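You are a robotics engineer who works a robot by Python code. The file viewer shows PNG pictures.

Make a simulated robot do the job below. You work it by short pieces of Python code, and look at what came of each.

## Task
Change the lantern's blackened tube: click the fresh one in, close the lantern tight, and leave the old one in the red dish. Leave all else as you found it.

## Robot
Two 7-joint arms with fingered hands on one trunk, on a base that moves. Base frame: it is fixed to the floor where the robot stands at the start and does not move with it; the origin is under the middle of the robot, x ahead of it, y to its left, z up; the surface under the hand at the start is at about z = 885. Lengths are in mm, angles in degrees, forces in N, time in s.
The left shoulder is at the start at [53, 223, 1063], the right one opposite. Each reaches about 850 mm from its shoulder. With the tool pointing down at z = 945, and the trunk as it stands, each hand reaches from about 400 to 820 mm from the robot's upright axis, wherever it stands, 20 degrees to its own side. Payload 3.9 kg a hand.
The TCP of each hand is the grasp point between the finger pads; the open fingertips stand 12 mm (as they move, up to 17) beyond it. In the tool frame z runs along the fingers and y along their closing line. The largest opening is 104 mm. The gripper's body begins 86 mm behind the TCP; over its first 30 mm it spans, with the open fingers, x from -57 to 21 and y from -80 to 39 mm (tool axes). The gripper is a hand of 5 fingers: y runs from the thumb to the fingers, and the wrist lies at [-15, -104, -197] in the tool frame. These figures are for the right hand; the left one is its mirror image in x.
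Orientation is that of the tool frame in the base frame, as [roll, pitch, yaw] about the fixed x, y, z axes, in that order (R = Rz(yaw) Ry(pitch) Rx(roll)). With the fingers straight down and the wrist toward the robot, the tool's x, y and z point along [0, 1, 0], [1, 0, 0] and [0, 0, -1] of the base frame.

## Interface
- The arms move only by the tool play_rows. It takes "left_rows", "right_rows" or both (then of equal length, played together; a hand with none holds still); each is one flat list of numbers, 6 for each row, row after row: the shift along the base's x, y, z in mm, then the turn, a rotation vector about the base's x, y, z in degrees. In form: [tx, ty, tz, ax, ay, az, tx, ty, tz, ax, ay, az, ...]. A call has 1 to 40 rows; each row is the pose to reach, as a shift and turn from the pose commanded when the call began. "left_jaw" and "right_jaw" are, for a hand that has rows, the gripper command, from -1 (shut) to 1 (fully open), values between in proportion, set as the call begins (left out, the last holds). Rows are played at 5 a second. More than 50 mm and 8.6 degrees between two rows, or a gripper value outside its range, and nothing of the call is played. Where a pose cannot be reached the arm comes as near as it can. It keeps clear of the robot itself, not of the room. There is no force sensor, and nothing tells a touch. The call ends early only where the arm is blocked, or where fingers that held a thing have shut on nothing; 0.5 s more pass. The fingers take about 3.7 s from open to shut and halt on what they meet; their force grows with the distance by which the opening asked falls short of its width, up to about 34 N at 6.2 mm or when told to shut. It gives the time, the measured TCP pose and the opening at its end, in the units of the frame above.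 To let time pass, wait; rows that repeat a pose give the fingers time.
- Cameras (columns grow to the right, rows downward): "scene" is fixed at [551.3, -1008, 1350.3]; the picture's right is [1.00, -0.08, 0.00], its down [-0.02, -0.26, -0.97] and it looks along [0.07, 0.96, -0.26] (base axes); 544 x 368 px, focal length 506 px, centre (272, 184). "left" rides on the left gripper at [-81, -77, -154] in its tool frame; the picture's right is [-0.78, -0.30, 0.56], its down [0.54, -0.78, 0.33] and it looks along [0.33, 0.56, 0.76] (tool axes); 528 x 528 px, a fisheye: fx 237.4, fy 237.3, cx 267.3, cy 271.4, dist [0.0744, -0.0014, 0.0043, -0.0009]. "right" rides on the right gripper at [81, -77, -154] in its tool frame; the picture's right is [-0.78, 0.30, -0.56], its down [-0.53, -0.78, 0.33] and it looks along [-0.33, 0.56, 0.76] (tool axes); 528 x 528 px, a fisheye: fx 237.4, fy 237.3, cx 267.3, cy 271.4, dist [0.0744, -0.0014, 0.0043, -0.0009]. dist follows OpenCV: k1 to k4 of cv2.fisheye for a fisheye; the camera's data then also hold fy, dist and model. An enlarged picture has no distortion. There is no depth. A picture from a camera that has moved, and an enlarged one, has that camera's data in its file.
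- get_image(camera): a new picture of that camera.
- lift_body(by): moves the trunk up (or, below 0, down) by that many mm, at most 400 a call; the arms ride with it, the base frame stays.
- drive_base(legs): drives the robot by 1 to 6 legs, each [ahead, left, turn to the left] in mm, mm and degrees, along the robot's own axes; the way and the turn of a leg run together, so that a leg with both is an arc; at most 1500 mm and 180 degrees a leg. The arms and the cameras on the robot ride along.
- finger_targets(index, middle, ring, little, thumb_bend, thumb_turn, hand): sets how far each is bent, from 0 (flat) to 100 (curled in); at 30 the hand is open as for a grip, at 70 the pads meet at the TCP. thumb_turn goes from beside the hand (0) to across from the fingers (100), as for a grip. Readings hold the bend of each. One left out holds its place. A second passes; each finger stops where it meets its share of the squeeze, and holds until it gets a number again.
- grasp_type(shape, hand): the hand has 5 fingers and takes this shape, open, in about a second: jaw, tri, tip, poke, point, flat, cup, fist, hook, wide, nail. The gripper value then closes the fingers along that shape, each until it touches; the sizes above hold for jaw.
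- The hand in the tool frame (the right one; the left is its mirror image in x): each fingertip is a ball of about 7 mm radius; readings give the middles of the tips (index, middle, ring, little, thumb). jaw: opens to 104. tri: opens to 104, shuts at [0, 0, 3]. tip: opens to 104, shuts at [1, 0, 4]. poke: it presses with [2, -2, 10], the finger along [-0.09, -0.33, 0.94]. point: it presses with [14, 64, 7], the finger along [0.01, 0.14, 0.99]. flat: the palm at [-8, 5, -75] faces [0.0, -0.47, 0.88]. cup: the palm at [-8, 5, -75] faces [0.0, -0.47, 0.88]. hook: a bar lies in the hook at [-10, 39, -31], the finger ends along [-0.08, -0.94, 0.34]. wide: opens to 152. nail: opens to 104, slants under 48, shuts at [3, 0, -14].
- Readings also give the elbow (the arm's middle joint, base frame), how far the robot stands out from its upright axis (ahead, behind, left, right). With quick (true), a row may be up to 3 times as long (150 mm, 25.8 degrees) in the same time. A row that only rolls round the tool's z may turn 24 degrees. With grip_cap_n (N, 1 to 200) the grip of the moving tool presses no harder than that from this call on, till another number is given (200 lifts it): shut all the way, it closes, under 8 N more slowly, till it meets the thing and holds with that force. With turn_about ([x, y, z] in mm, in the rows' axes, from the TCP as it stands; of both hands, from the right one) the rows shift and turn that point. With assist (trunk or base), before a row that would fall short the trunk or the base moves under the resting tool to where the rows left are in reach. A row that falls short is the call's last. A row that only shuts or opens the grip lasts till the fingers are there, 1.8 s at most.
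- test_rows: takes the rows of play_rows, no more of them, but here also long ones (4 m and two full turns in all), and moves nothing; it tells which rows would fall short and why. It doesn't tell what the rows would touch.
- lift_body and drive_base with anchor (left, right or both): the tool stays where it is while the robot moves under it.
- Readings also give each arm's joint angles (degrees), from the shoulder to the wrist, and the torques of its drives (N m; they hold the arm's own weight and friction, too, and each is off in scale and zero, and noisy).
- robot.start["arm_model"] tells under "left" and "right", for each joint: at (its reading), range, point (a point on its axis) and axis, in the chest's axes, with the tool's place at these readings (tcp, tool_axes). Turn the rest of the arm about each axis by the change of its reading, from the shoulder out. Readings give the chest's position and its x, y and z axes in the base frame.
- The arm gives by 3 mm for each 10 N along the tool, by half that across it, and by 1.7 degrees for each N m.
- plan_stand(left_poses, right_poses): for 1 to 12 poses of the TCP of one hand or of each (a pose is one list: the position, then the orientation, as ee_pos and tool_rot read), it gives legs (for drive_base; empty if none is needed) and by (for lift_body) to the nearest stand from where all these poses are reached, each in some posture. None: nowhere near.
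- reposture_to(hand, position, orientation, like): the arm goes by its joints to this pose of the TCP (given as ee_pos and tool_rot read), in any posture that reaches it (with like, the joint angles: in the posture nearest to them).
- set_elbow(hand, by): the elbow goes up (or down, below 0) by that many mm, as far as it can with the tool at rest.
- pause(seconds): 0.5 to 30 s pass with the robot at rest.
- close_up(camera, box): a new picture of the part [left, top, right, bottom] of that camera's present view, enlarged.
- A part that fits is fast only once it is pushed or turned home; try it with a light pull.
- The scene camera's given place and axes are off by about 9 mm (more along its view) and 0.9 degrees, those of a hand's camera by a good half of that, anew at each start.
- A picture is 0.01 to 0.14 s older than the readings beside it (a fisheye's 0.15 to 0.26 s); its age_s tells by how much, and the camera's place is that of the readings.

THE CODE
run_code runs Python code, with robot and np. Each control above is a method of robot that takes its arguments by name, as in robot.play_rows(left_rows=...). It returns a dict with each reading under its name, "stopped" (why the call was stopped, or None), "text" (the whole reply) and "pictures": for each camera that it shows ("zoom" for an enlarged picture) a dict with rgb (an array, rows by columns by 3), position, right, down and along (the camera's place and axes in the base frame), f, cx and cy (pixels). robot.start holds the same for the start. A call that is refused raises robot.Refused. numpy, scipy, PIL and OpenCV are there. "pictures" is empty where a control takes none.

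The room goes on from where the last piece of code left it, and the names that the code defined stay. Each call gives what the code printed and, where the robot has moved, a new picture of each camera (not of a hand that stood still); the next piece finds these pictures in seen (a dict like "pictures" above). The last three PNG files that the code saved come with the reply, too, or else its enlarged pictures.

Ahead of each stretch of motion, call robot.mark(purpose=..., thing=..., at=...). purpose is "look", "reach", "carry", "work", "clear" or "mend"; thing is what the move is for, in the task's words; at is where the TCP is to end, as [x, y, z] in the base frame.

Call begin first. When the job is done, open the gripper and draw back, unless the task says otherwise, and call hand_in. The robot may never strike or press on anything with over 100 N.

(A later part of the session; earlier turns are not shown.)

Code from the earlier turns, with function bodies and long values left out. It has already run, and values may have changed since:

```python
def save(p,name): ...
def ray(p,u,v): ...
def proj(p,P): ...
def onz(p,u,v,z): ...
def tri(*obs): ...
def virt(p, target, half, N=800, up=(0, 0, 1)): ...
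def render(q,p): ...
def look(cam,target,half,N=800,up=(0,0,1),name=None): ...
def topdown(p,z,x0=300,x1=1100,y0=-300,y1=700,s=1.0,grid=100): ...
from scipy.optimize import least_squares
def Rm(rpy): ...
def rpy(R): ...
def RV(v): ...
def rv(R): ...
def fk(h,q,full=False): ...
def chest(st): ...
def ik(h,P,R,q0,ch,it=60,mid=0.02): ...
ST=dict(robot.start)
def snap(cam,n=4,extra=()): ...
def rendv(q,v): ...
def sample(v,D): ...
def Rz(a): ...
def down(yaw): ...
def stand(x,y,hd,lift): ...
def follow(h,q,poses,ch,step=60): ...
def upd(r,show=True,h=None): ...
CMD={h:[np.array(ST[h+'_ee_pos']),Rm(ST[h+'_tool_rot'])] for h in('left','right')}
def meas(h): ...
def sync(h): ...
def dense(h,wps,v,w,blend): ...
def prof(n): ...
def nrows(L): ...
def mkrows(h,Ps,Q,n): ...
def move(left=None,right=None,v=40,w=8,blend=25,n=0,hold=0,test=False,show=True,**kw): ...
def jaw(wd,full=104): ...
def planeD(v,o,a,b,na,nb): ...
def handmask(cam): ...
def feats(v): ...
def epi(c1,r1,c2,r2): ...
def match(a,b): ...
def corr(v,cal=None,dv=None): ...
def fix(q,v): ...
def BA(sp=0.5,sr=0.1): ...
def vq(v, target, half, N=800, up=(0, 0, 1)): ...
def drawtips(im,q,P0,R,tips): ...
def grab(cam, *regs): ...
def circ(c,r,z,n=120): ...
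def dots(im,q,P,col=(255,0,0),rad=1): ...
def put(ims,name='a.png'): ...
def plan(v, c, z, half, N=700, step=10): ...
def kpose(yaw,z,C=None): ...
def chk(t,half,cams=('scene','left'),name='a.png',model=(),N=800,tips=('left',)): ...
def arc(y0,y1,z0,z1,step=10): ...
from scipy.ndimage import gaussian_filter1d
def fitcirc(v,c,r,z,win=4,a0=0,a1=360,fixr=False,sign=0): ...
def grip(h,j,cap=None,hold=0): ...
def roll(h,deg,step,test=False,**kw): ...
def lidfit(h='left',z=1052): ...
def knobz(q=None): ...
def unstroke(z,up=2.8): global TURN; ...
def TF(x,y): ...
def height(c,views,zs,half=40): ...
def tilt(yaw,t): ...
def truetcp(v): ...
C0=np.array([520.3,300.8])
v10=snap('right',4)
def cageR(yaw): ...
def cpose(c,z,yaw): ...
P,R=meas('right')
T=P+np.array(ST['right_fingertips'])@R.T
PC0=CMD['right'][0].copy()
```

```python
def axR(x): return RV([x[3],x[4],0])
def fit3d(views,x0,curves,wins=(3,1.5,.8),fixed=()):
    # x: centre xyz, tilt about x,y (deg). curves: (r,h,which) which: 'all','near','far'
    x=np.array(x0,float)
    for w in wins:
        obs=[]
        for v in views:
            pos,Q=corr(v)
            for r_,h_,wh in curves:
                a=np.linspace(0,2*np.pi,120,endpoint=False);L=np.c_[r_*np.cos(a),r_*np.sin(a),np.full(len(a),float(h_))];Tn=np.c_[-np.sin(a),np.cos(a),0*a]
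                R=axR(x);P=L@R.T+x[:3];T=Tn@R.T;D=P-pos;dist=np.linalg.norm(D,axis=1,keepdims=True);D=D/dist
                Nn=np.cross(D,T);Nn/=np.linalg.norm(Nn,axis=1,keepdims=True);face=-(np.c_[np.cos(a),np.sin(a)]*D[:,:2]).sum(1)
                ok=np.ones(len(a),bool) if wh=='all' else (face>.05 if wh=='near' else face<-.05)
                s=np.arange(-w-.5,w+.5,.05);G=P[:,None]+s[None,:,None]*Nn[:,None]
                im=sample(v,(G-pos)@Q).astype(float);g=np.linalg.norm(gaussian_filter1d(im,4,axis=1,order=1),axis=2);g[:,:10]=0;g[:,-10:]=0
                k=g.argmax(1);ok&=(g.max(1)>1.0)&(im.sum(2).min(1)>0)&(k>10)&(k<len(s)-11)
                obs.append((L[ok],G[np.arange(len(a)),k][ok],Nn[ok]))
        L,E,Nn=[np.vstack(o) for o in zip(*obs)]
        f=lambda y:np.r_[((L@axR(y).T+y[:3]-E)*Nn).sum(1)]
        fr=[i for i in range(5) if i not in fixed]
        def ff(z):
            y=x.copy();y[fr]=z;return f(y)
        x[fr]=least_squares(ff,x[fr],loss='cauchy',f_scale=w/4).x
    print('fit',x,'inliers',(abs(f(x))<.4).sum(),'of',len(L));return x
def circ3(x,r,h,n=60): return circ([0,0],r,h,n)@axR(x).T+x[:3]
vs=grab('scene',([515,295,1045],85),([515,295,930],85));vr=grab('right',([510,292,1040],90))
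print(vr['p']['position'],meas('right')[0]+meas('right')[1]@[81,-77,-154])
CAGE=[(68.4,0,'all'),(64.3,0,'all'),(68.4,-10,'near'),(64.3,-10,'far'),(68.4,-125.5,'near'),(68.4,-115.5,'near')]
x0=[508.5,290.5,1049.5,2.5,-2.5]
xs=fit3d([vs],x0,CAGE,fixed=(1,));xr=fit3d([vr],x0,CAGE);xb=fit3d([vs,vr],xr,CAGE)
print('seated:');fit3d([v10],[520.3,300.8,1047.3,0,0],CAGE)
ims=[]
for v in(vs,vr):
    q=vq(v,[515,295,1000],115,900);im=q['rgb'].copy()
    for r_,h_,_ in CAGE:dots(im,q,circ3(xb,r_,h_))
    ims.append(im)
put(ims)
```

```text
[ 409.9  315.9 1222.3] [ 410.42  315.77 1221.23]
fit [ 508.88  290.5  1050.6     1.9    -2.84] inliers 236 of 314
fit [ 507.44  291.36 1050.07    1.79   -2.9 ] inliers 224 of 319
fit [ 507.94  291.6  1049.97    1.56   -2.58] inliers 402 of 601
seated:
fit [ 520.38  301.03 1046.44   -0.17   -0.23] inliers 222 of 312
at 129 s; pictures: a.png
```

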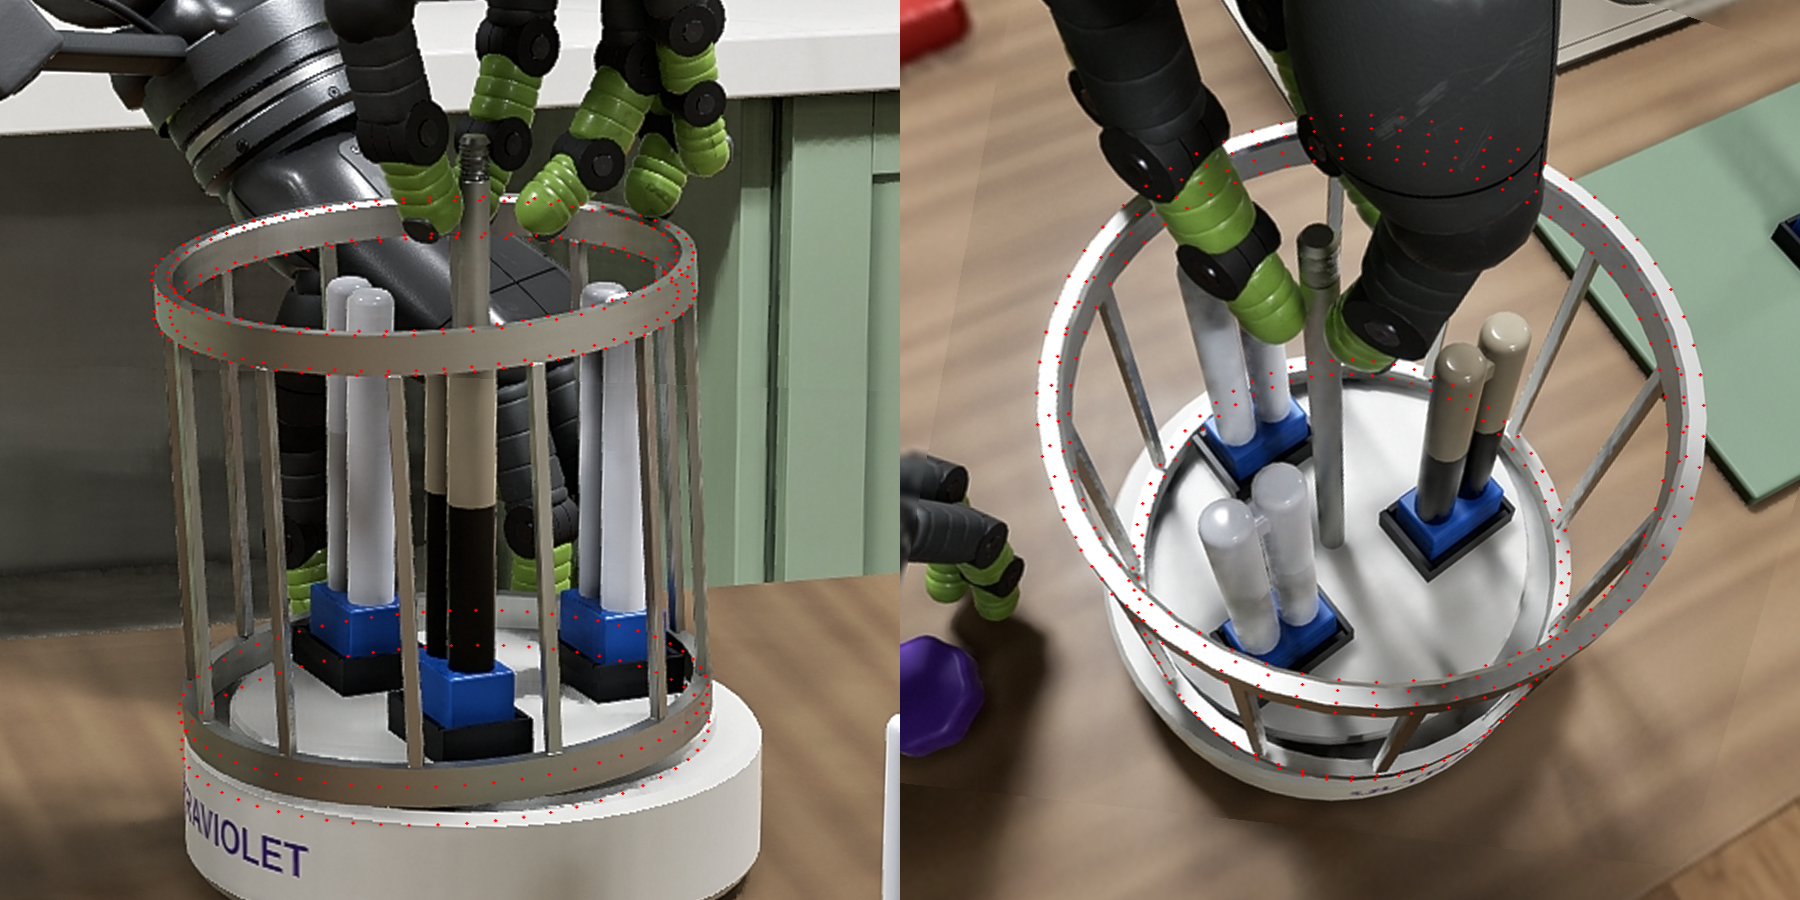

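```python
CAGE=[(68.4,0,'all'),(64.3,0,'all'),(68.4,-10,'near'),(64.3,-10,'far'),(68.4,-121.7,'near'),(68.4,-111.7,'near')]
xb=fit3d([vs,vr],xb,CAGE)
robot.mark(purpose='mend',thing='lantern cage',at=[503,290,1035])
grip('right',1,hold=2)
CO=np.array([-3,6,-15.5])
def cageR(yaw): return down(yaw)@RV([1.5,0,0])
def cpose(x,yaw): R=axR(x)@cageR(yaw);return (np.array(x[:3])-R@CO,R)
P,R=cpose(xb,130)
move(right=[(P+[0,0,24],R),(P+[0,0,6],R)],v=10,blend=5)
def cagerel(x0):
    v=grab('right',(x0[:3],95));x=fit3d([v],x0,CAGE[:4]);P,R=meas('right');rel=R.T@(x[:3]-P);ax=R.T@axR(x)[:,2]
    print('cage in tool',rel,'axis deg',np.degrees(ax[:2]));return x,rel
x,rel=cagerel(xb)
o=chk([510,292,1050],90,cams=('scene','right'),model=[circ3(xb,68.4,0)],tips=('right',),N=950)
```

```text
fit [ 507.85  291.61 1050.09    1.69   -2.5 ] inliers 424 of 652
rows 1 t 131.6 stopped None
right [ 517.9  299.8 1064.8] [-178.0, 0.1, 130.0] err [ 0.2  0.1 -0.1] [-0.06  0.08 -0.  ] w 151.8 
  q [93.7, 18.4, -92.1, 93.4, -115.2, 67.1, -124.3] tq [12.06, -0.09, 9.0, 0.12, -0.47, -0.25, -0.03] 
  tips [[6.5, 81.0, -15.0], [-11.0, 83.1, -13.5], [-28.6, 83.2, -15.9], [-45.5, 77.2, -37.2], [-0.1, -83.0, -15.2]] [14.0, 16.0, 13.0, 0.0, 0.0, 100.0]
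rows 5 t 132.8 stopped None
right [ 501.6  289.5 1040.1] [178.5, 0.3, 130.0] err [-0.09 -0.75 -0.32] [0.01 0.01 0.01] w 151.8 
  q [91.2, 21.4, -94.2, 101.2, -123.8, 65.7, -116.9] tq [11.49, 0.3, 8.88, 0.61, -0.59, -0.21, 0.01] 
  tips [[6.5, 81.0, -15.0], [-11.0, 83.1, -13.5], [-28.6, 83.2, -15.9], [-45.5, 77.2, -37.2], [-0.1, -83.0, -15.2]] [14.0, 16.0, 13.0, 0.0, 0.0, 100.0]
fit [ 508.26  290.76 1049.43    0.16   -0.97] inliers 140 of 192
cage in tool [-3.37  6.15 -9.16] axis deg [0.2  0.66]
at 133 s; pictures: scene, right, a.png
```

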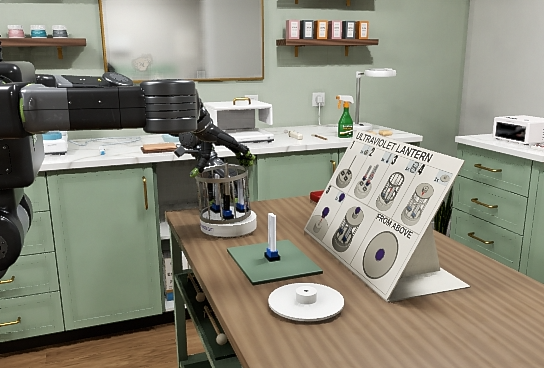

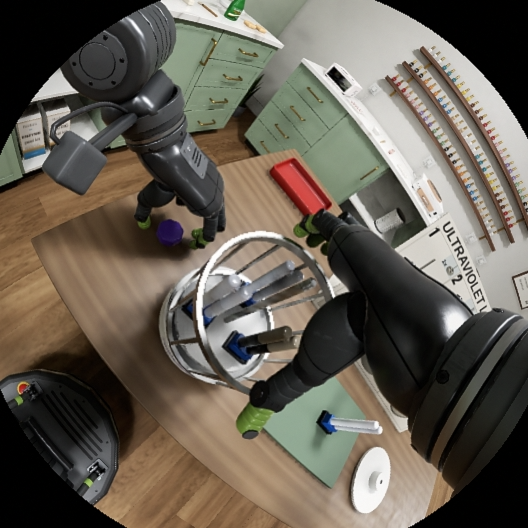

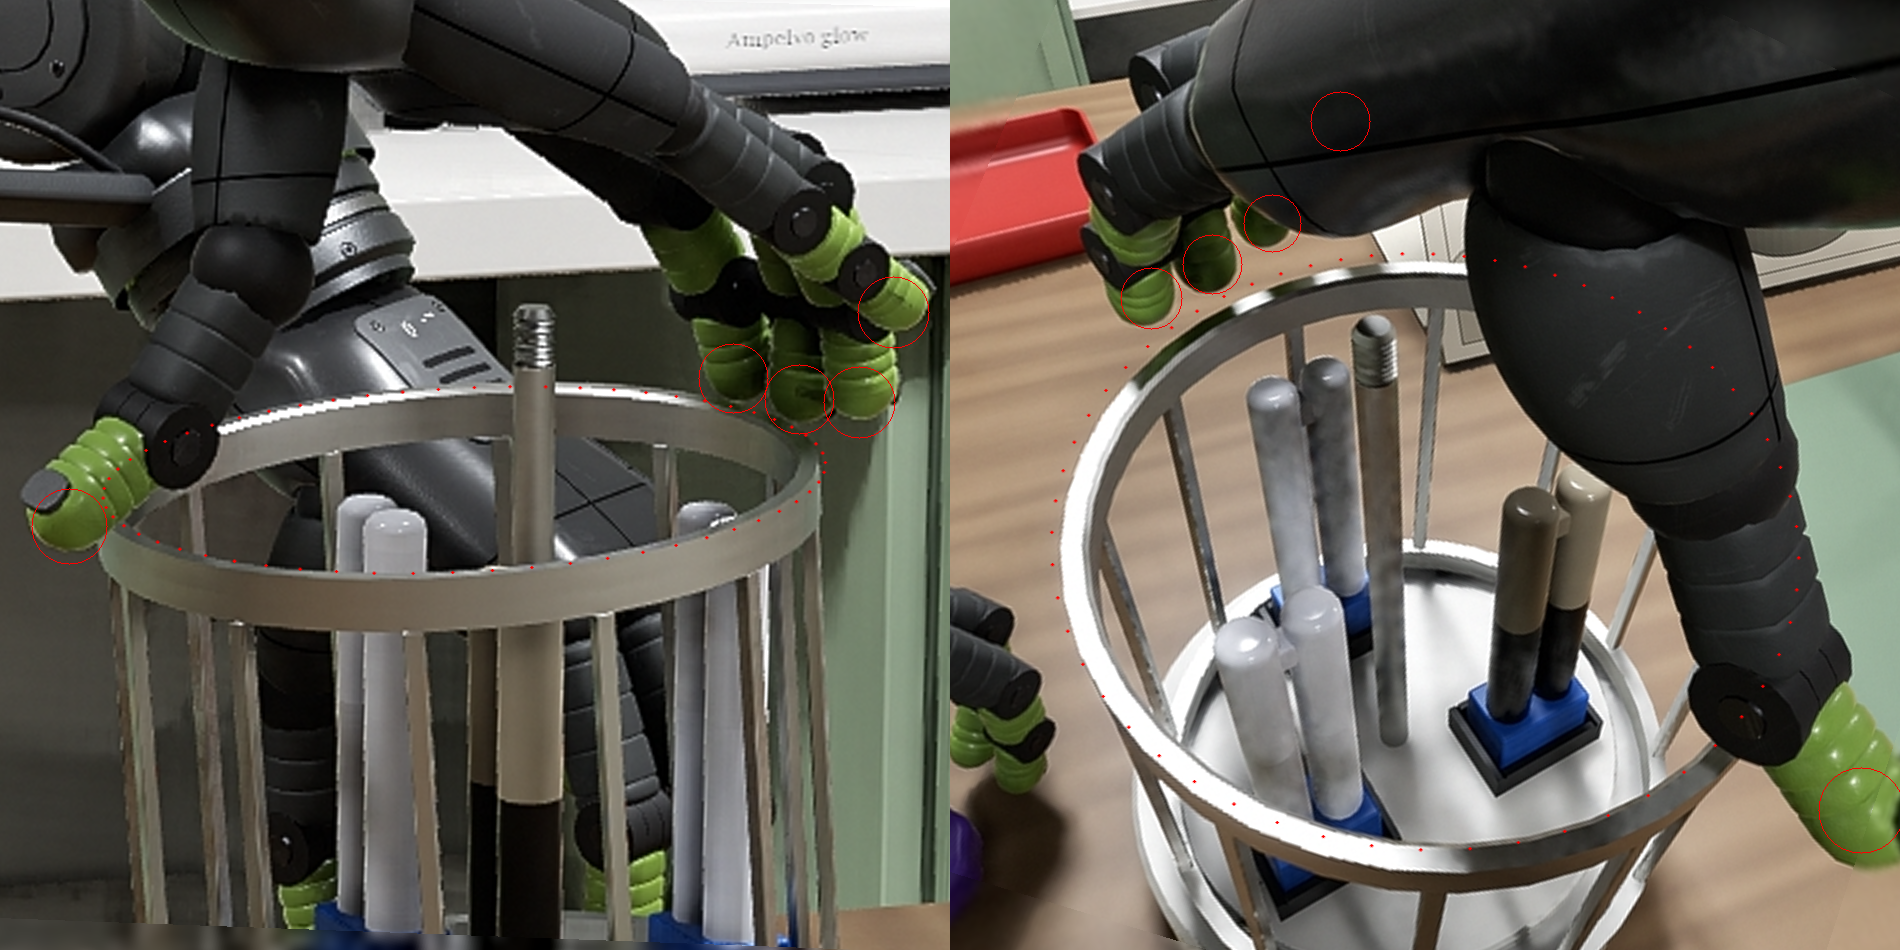

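```python
P,R=cpose(xb,130)
move(right=[(P+[0,0,-1.3],R)],v=5)
grip('right',-1,18)
P,R=meas('right');T=(P+np.array(ST['right_fingertips'])@R.T-xb[:3])@axR(xb);print(T,np.linalg.norm(T[:,:2],axis=1))
o=chk([510,292,1050],90,cams=('scene','right'),model=[circ3(xb,68.4,0)],tips=('right',),N=950)
def cagefit(x0,show=True):
    x0=np.array(x0,float)
    vs=grab('scene',(x0[:3]-[0,0,5],85),(x0[:3]-[0,0,118],85));vr=grab('right',(x0[:3]-[0,0,10],92))
    xs=fit3d([vs],x0,CAGE,fixed=(1,));xr=fit3d([vr],x0,CAGE);x=fit3d([vs,vr],xr,CAGE);P,R=meas('right')
    print('cage in tool',R.T@(xr[:3]-P),np.degrees((R.T@axR(x)[:,2])[:2]),'bottom',x[:3]+axR(x)@[0,0,-121.7])
    if show:
        ims=[]
        for v in(vs,vr):
            q=vq(v,x[:3]-[0,0,45],115,900);im=q['rgb'].copy()
            for r_,h_,_ in (CAGE[0],CAGE[4]):dots(im,q,circ3(x,r_,h_))
            ims.append(im)
        put(ims,'b.png')
    return x
xg=cagefit(xb,False)
```

```text
rows 2 t 133.5 stopped None
right [ 501.9  291.  1033.6] [178.5, 0.3, 130.0] err [0.21 0.75 0.48] [0.01 0.01 0.01] w 151.8 
  q [90.6, 21.3, -94.6, 101.1, -124.6, 65.3, -116.6] tq [11.37, -0.88, 8.86, 0.37, -0.59, -0.24, 0.01] 
  tips [[6.5, 81.0, -15.0], [-11.0, 83.1, -13.5], [-28.6, 83.2, -15.9], [-45.5, 77.2, -37.2], [-0.1, -83.0, -15.2]] [14.0, 16.0, 13.0, 0.0, 0.0, 100.0]
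rows 1 t 135.2 stopped None
right [ 501.8  290.8 1033.8] [178.6, 0.3, 130.0] err [0.11 0.55 0.68] [-0.05  0.09  0.01] w 137.7 
  q [90.7, 21.3, -94.5, 101.0, -124.3, 65.3, -116.9] tq [10.78, -1.08, 7.62, 0.4, -0.16, 0.03, -0.07] 
  tips [[5.6, 76.6, -10.0], [-11.1, 75.8, -6.2], [-27.5, 72.8, -8.3], [-43.4, 67.3, -26.1], [-0.3, -72.1, -6.5]] [20.0, 21.0, 21.0, 16.0, 0.0, 100.0]
[[ 48.51  52.4   -8.12]
 [ 58.55  39.03 -11.9 ]
 [ 66.84  24.58  -9.72]
 [ 73.24   9.18   8.22]
 [-61.63 -47.74  -7.46]] [71.41 70.37 71.22 73.81 77.95]
fit [ 506.3   291.61 1050.01    2.51   -3.35] inliers 255 of 350
fit [ 508.59  290.67 1049.55    1.96   -1.58] inliers 160 of 229
fit [ 506.3   290.66 1050.33    1.8    -2.76] inliers 385 of 546
cage in tool [ -4.55   5.5  -15.6 ] [ 0.09 -1.87] bottom [512.15 294.48 928.84]
at 135 s; pictures: scene, right, a.png
```

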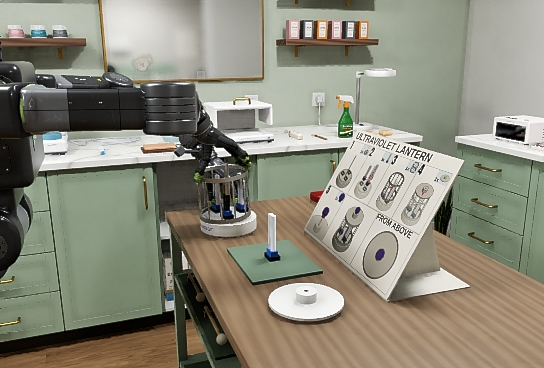

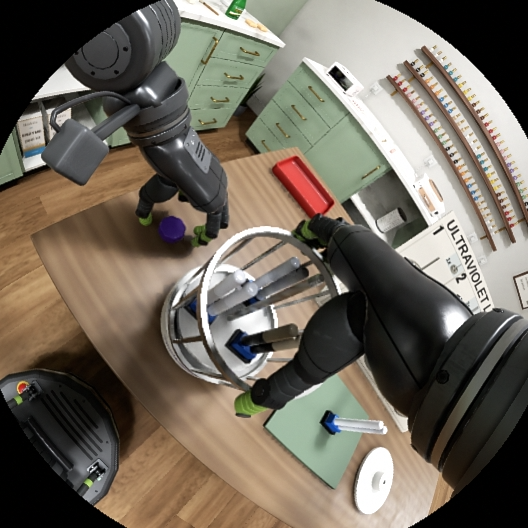

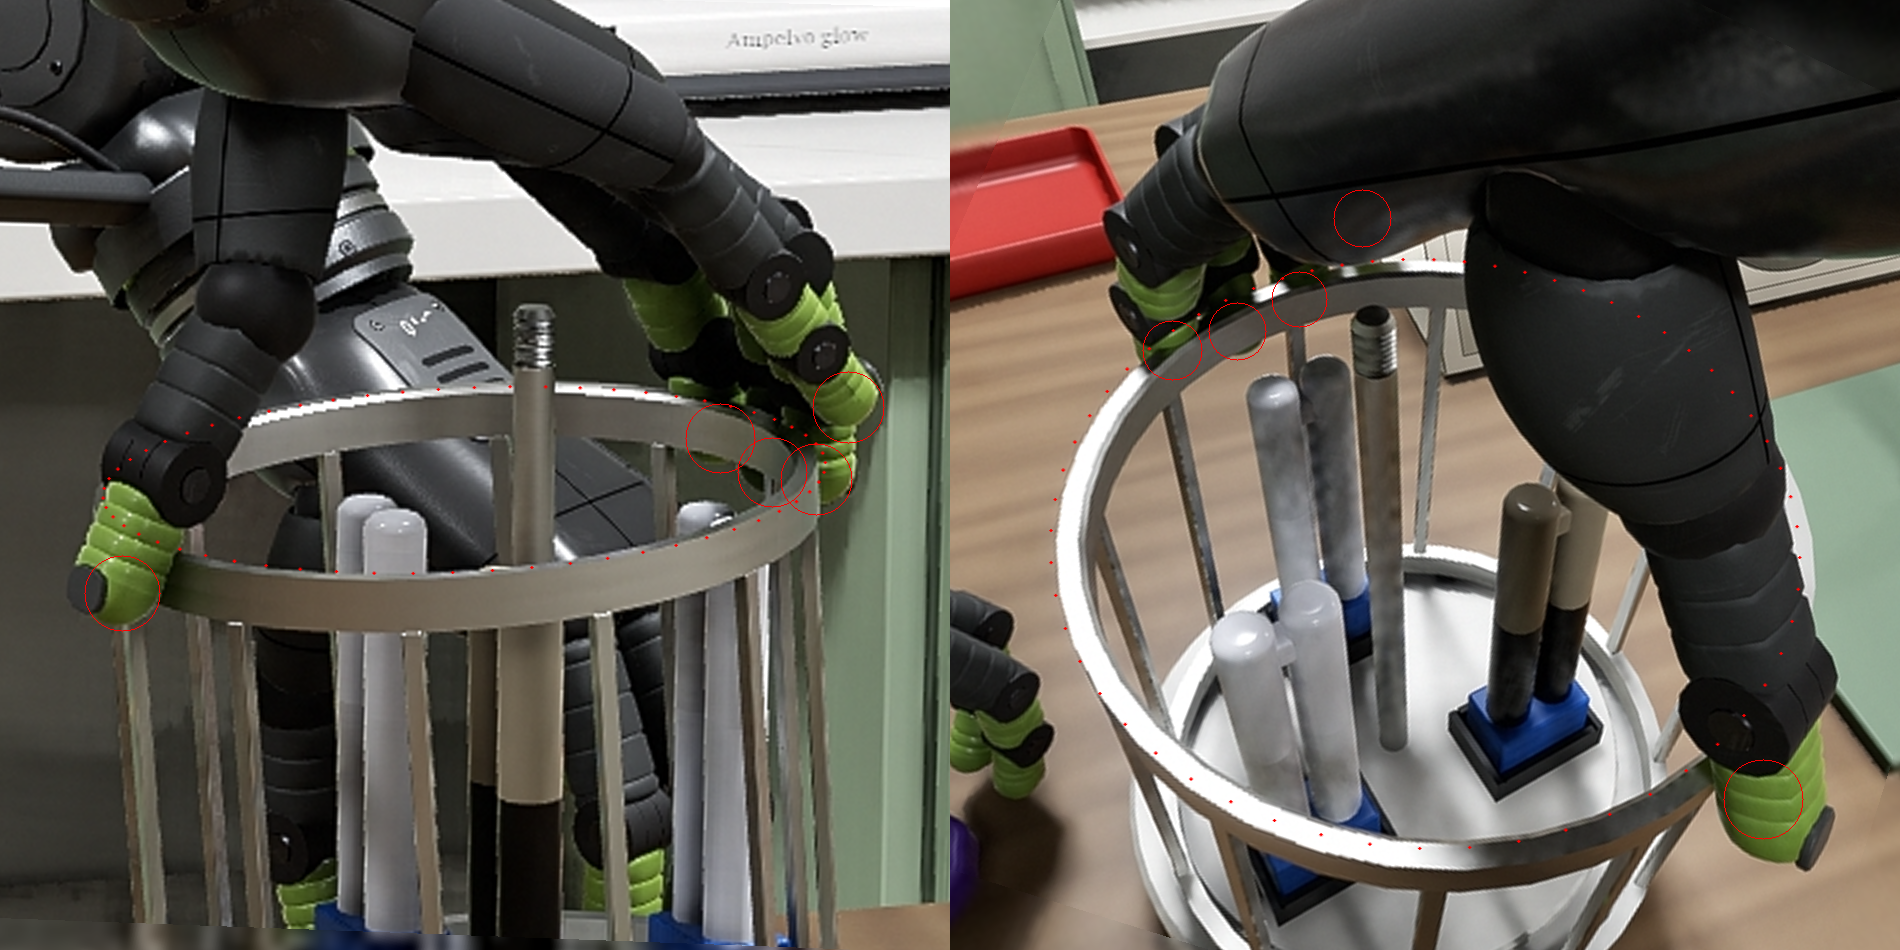

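```python
def carry(h,x_from,x_to,yaw=0):
    # hand pose that takes the held thing from pose x_from to x_to (with a turn about z)
    P,R=CMD[h];D=axR(x_to)@Rz(yaw)@axR(x_from).T
    return (np.array(x_to[:3],float)+D@(P-np.array(x_from[:3])),D@R)
xg=np.array([506.8,290.7,1050.2,2.0,-2.8])
x1=xg+[0,0,4,0,0];x2=np.array([520.3,300.8,1060,0,0])
move(right=[carry('right',xg,x1),carry('right',xg,x2)],v=5,w=1.2,blend=2)
xc=cagefit(x2)
```

```text
rows 6 t 137.0 stopped stopped in row 6 (right hand): the held thing left the tool; the commanded pose is now the measured one
right [ 514.7  300.3 1043.2] [-178.1, -0.1, 130.1] err [ 0.33  0.54 -0.01] [0.13 0.07 0.1 ] w 121.7 
  q [91.8, 18.6, -93.4, 94.2, -117.7, 65.5, -122.7] tq [11.5, 0.5, 8.56, 0.58, -0.44, -0.22, -0.01] 
  tips [[6.0, 61.2, -2.2], [-10.7, 62.8, -1.5], [-27.1, 66.5, -5.2], [-43.1, 63.3, -22.5], [0.4, -44.2, 3.2]] [32.0, 28.0, 25.0, 23.0, 34.0, 99.0]
Traceback (most recent call last):
  File "code45", line 8, in <module>
    move(right=[carry('right',xg,x1),carry('right',xg,x2)],v=5,w=1.2,blend=2)
    ~~~~^^^^^^^^^^^^^^^^^^^^^^^^^^^^^^^^^^^^^^^^^^^^^^^^^^^^^^^^^^^^^^^^^^^^^
  File "code9", line 56, in move
    if r['stopped']: raise RuntimeError('stopped: '+str(r['stopped']))
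                     ^^^^^^^^^^^^^^^^^^^^^^^^^^^^^^^^^^^^^^^^^^^^^^^^^
RuntimeError: stopped: stopped in row 6 (right hand): the held thing left the tool; the commanded pose is now the measured one
at 137 s; pictures: scene, right
```

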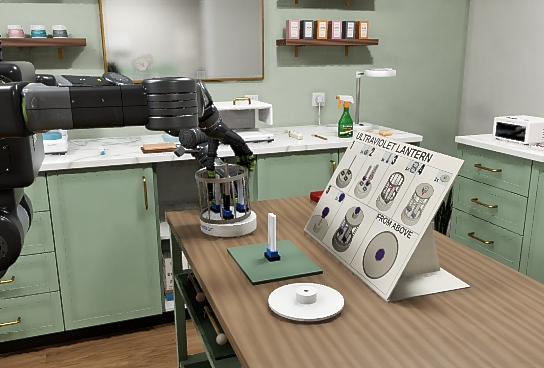

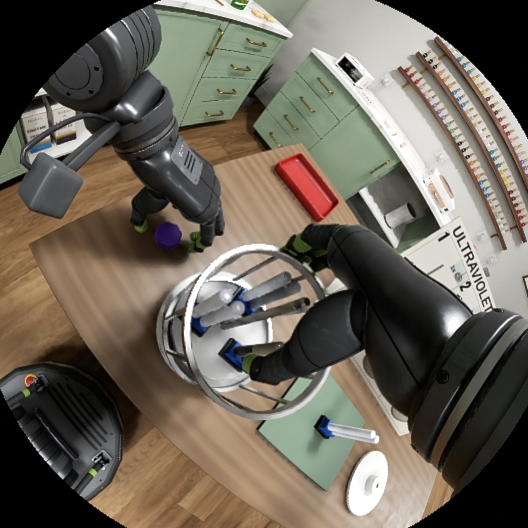

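```python
robot.mark(purpose='mend',thing='lantern cage',at=[515,300,1043])
r=upd(robot.finger_targets(index=20,middle=20,ring=20,little=20,thumb_bend=40,hand='right'),h='right');print(ST['right_fingertips'],ST['right_bend'])
o=chk([521,301,1000],125,cams=('scene','right'),model=[circ(C0,68.4,1046.5,60),circ(C0,75,922,60),circ(C0,4,1080,12)],tips=('right',),N=950)
o=chk([521,301,960],110,cams=('left',),model=[circ(C0,68.4,924.5,60)],tips=(),N=950,name='b.png')
```

```text
t 139.3 stopped None
right [514.9, 300.4, 1043.0] [-178.1, -0.1, 130.1] w 92.0 q [91.7, 18.6, -93.4, 94.2, -117.7, 65.5, -122.7] tq [12.06, -0.06, 8.81, 0.16, -0.43, -0.25, -0.03]
[[7.3, 62.3, -0.1], [-11.7, 69.6, 1.8], [-28.9, 73.9, -5.4], [-45.6, 63.7, -24.6], [-4.2, -44.6, 3.5]] [30.0, 24.0, 20.0, 22.0, 41.0, 100.0]
at 139 s; pictures: scene, right, a.png, b.png
```

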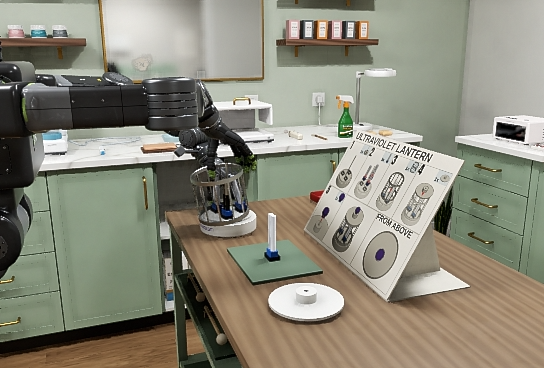

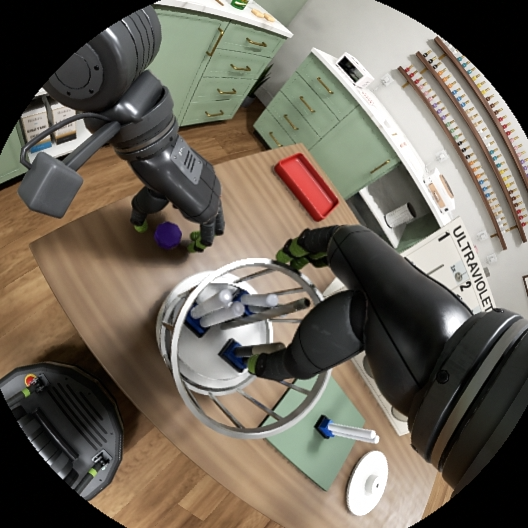

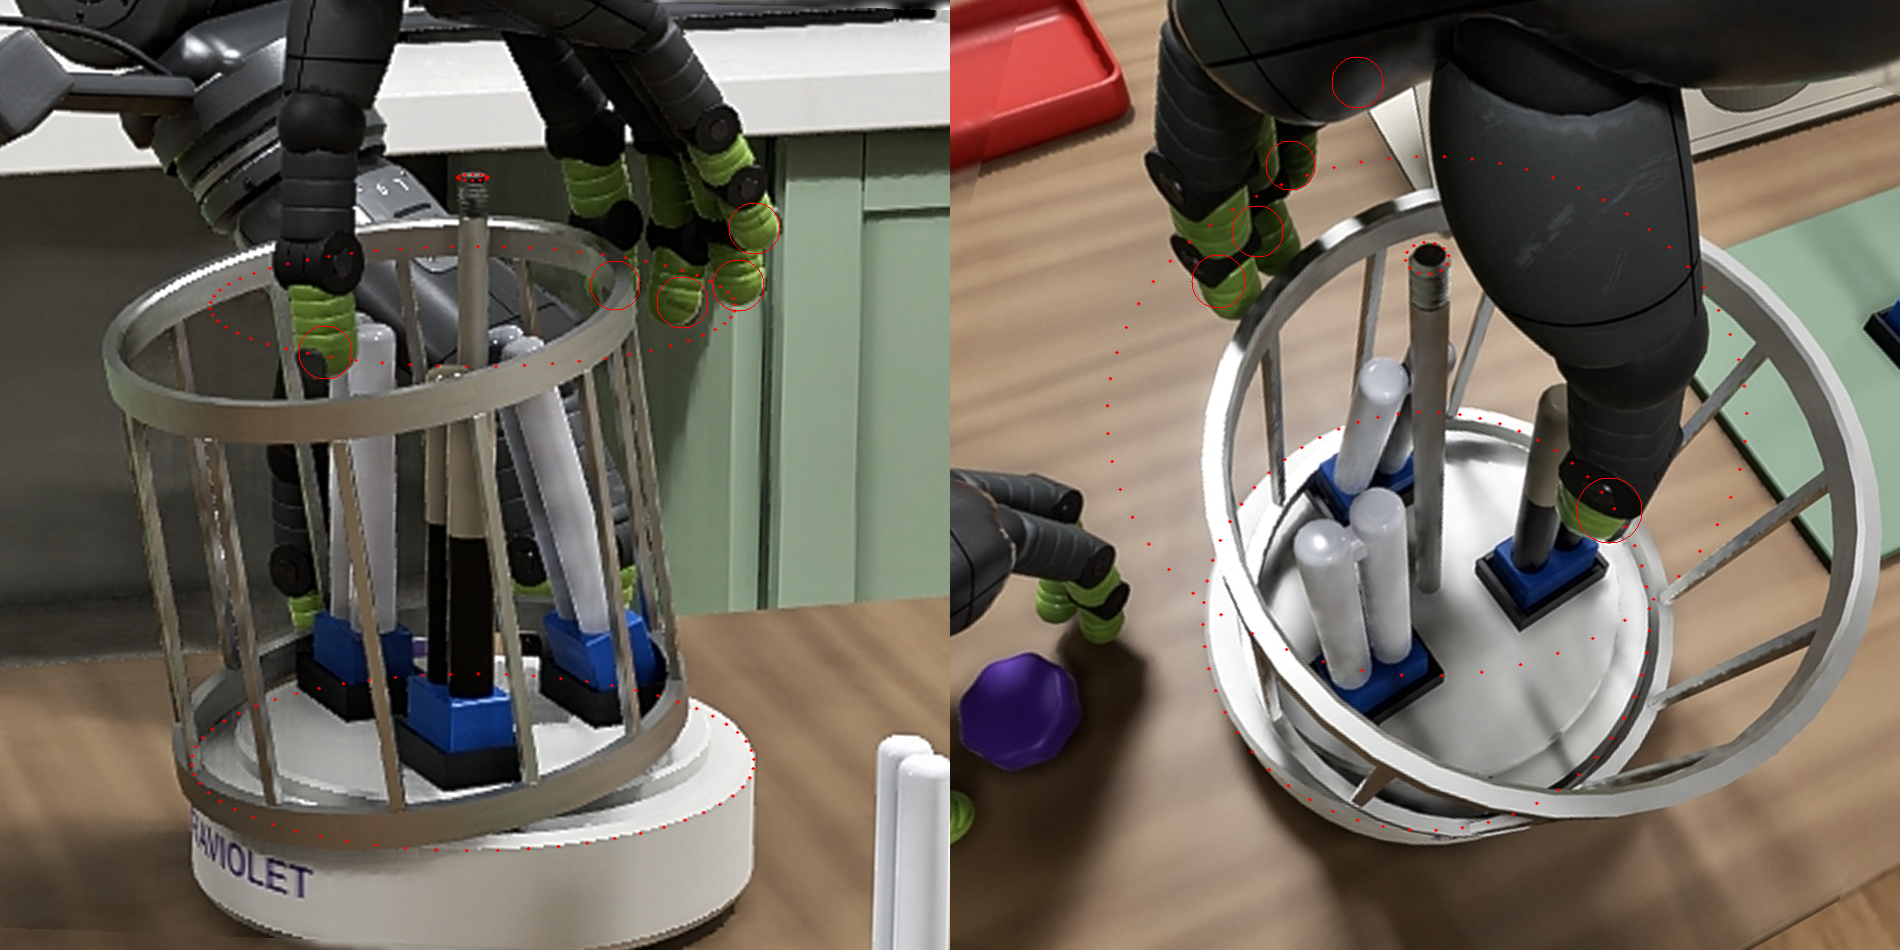

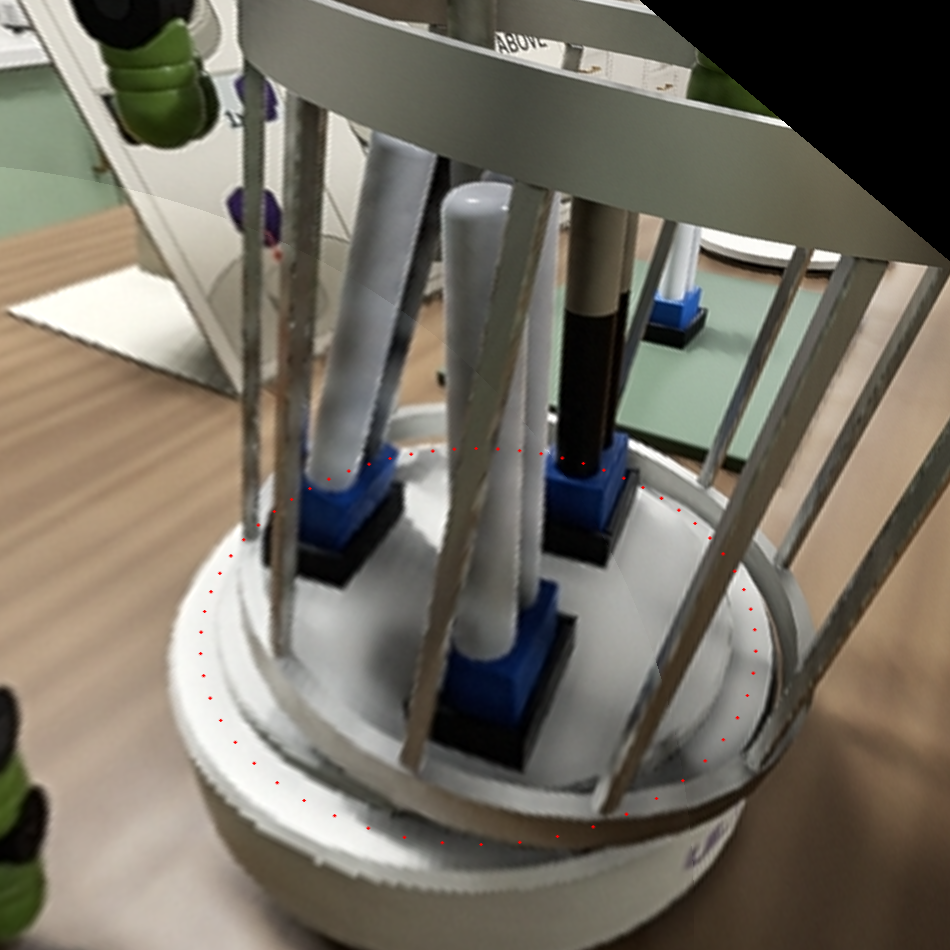

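```python
o=chk([521,301,1000],125,cams=('scene','right'),model=[circ(C0,75,922,60),circ(C0,4,1080,12)],tips=(),N=950)
o2=chk([545,320,975],70,cams=('scene','left','right'),tips=(),N=660,name='b.png')
```

```text
at 139 s; pictures: a.png, b.png
```

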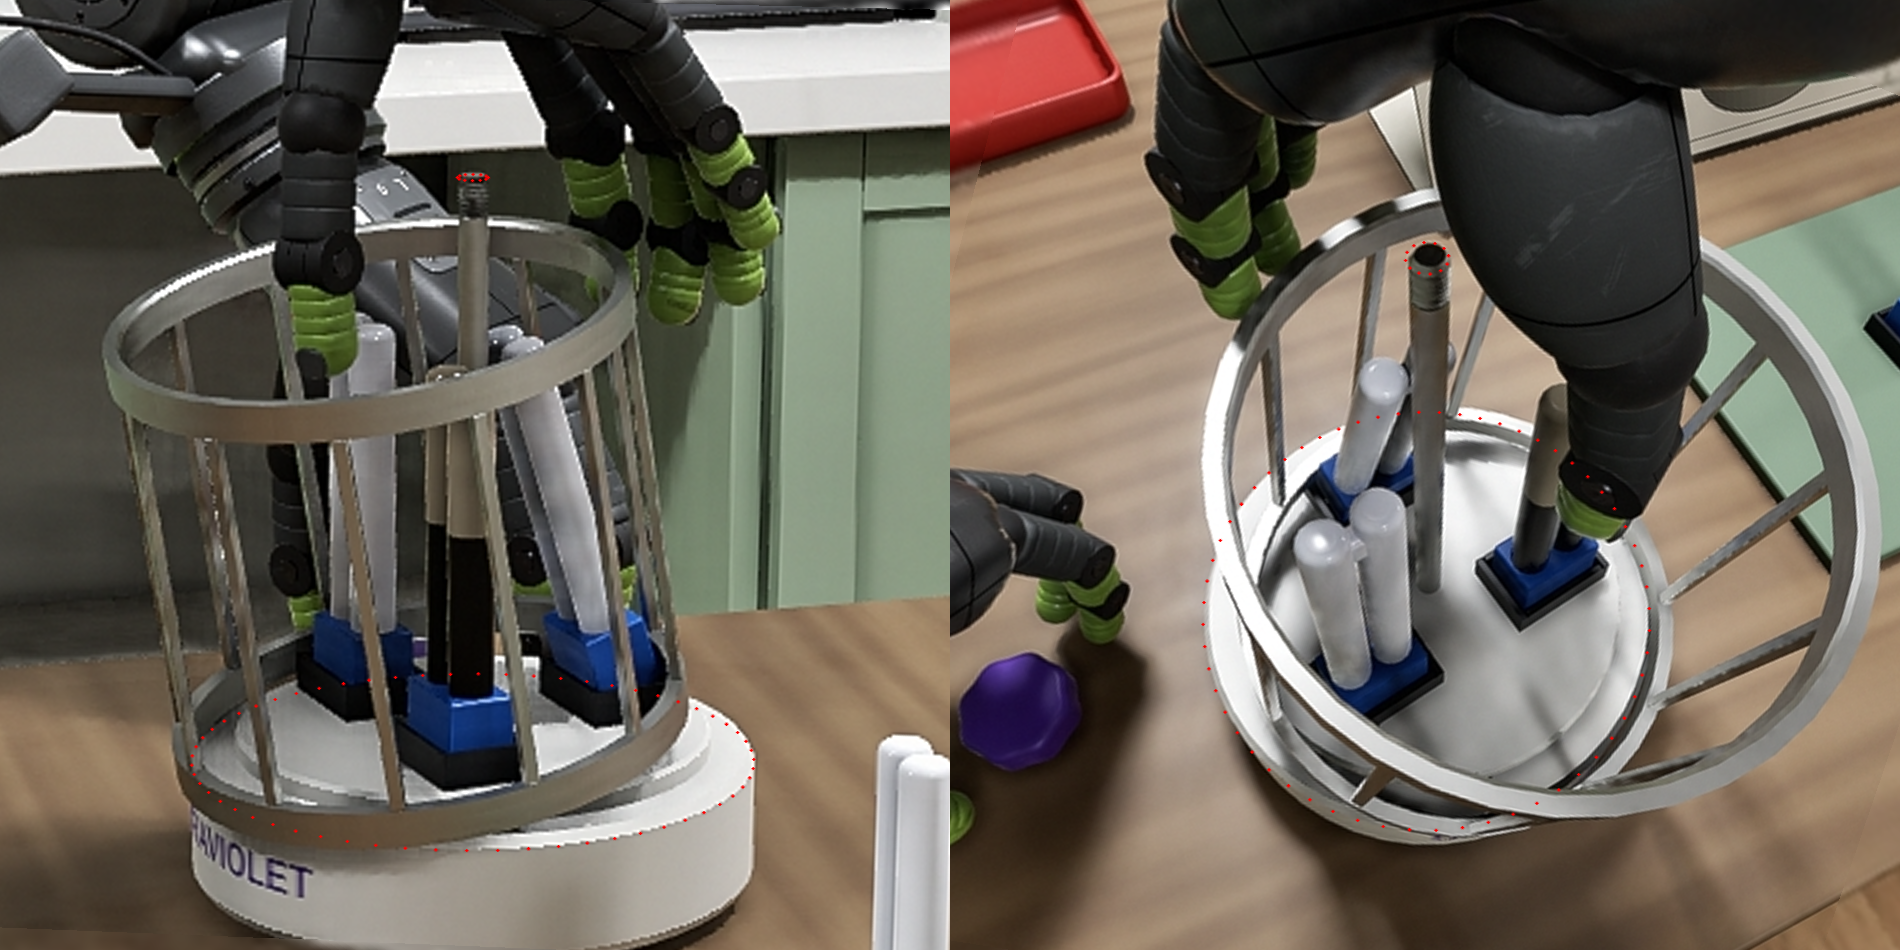

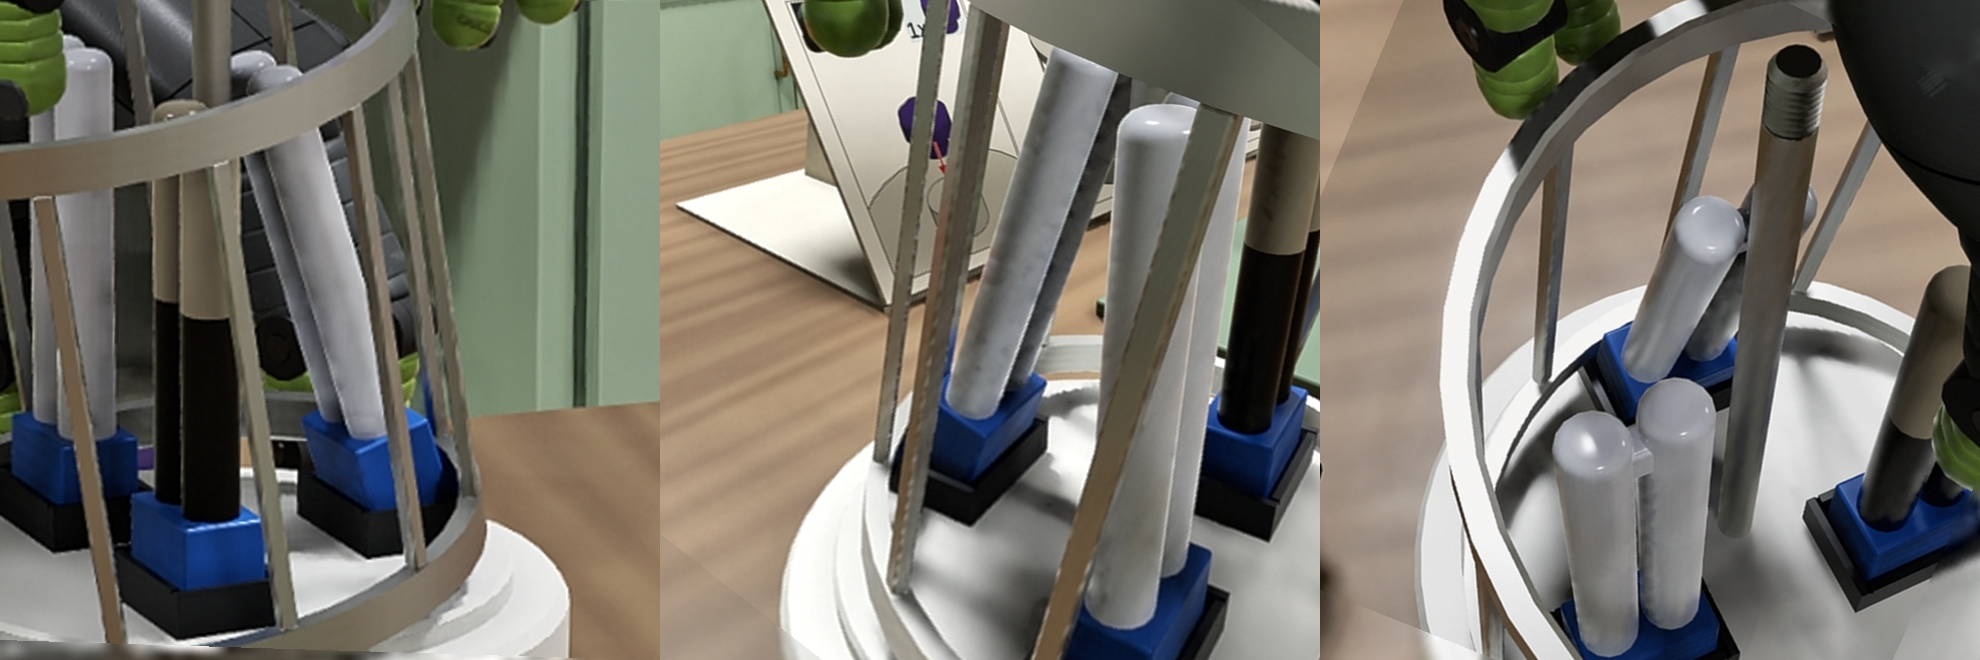

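```python
robot.mark(purpose='mend',thing='lantern cage',at=[555,280,1110])
r=upd(robot.pause(seconds=0.5),h='right');print(ST['right_fingertips'],ST['right_bend'])
vs=grab('scene',([497,280,1045],85),([510,290,930],85));vr=grab('right',([495,280,1040],95));vl=grab('left',([510,295,960],110))
x0=np.array([494,280,1047,5.5,-7.5])
x=fit3d([vs,vr],x0,CAGE,wins=(6,4,3,1.5,.8))
ims=[]
for v in(vs,vr):
    q=vq(v,[505,290,1000],120,950);im=q['rgb'].copy()
    for r_,h_,_ in CAGE[:1]+CAGE[4:]:dots(im,q,circ3(x,r_,h_))
    ims.append(im)
put(ims);print('bottom',x[:3]+axR(x)@[0,0,-121.7])
```

```text
t 139.8 stopped None
right [514.9, 300.3, 1043.1] [-178.1, -0.1, 130.1] w 101.8 q [91.7, 18.6, -93.4, 94.2, -117.7, 65.5, -122.7] tq [12.0, -0.06, 8.9, 0.18, -0.44, -0.25, -0.03]
[[8.4, 69.9, -1.6], [-11.1, 75.9, 1.8], [-28.9, 73.9, -5.4], [-46.5, 63.6, -23.0], [-4.3, -46.8, 2.4]] [23.0, 20.0, 20.0, 21.0, 33.0, 100.0]
fit [ 493.49  279.17 1050.53    6.24   -7.77] inliers 415 of 678
bottom [509.91 292.36 930.67]
at 140 s; pictures: scene, right, a.png
```

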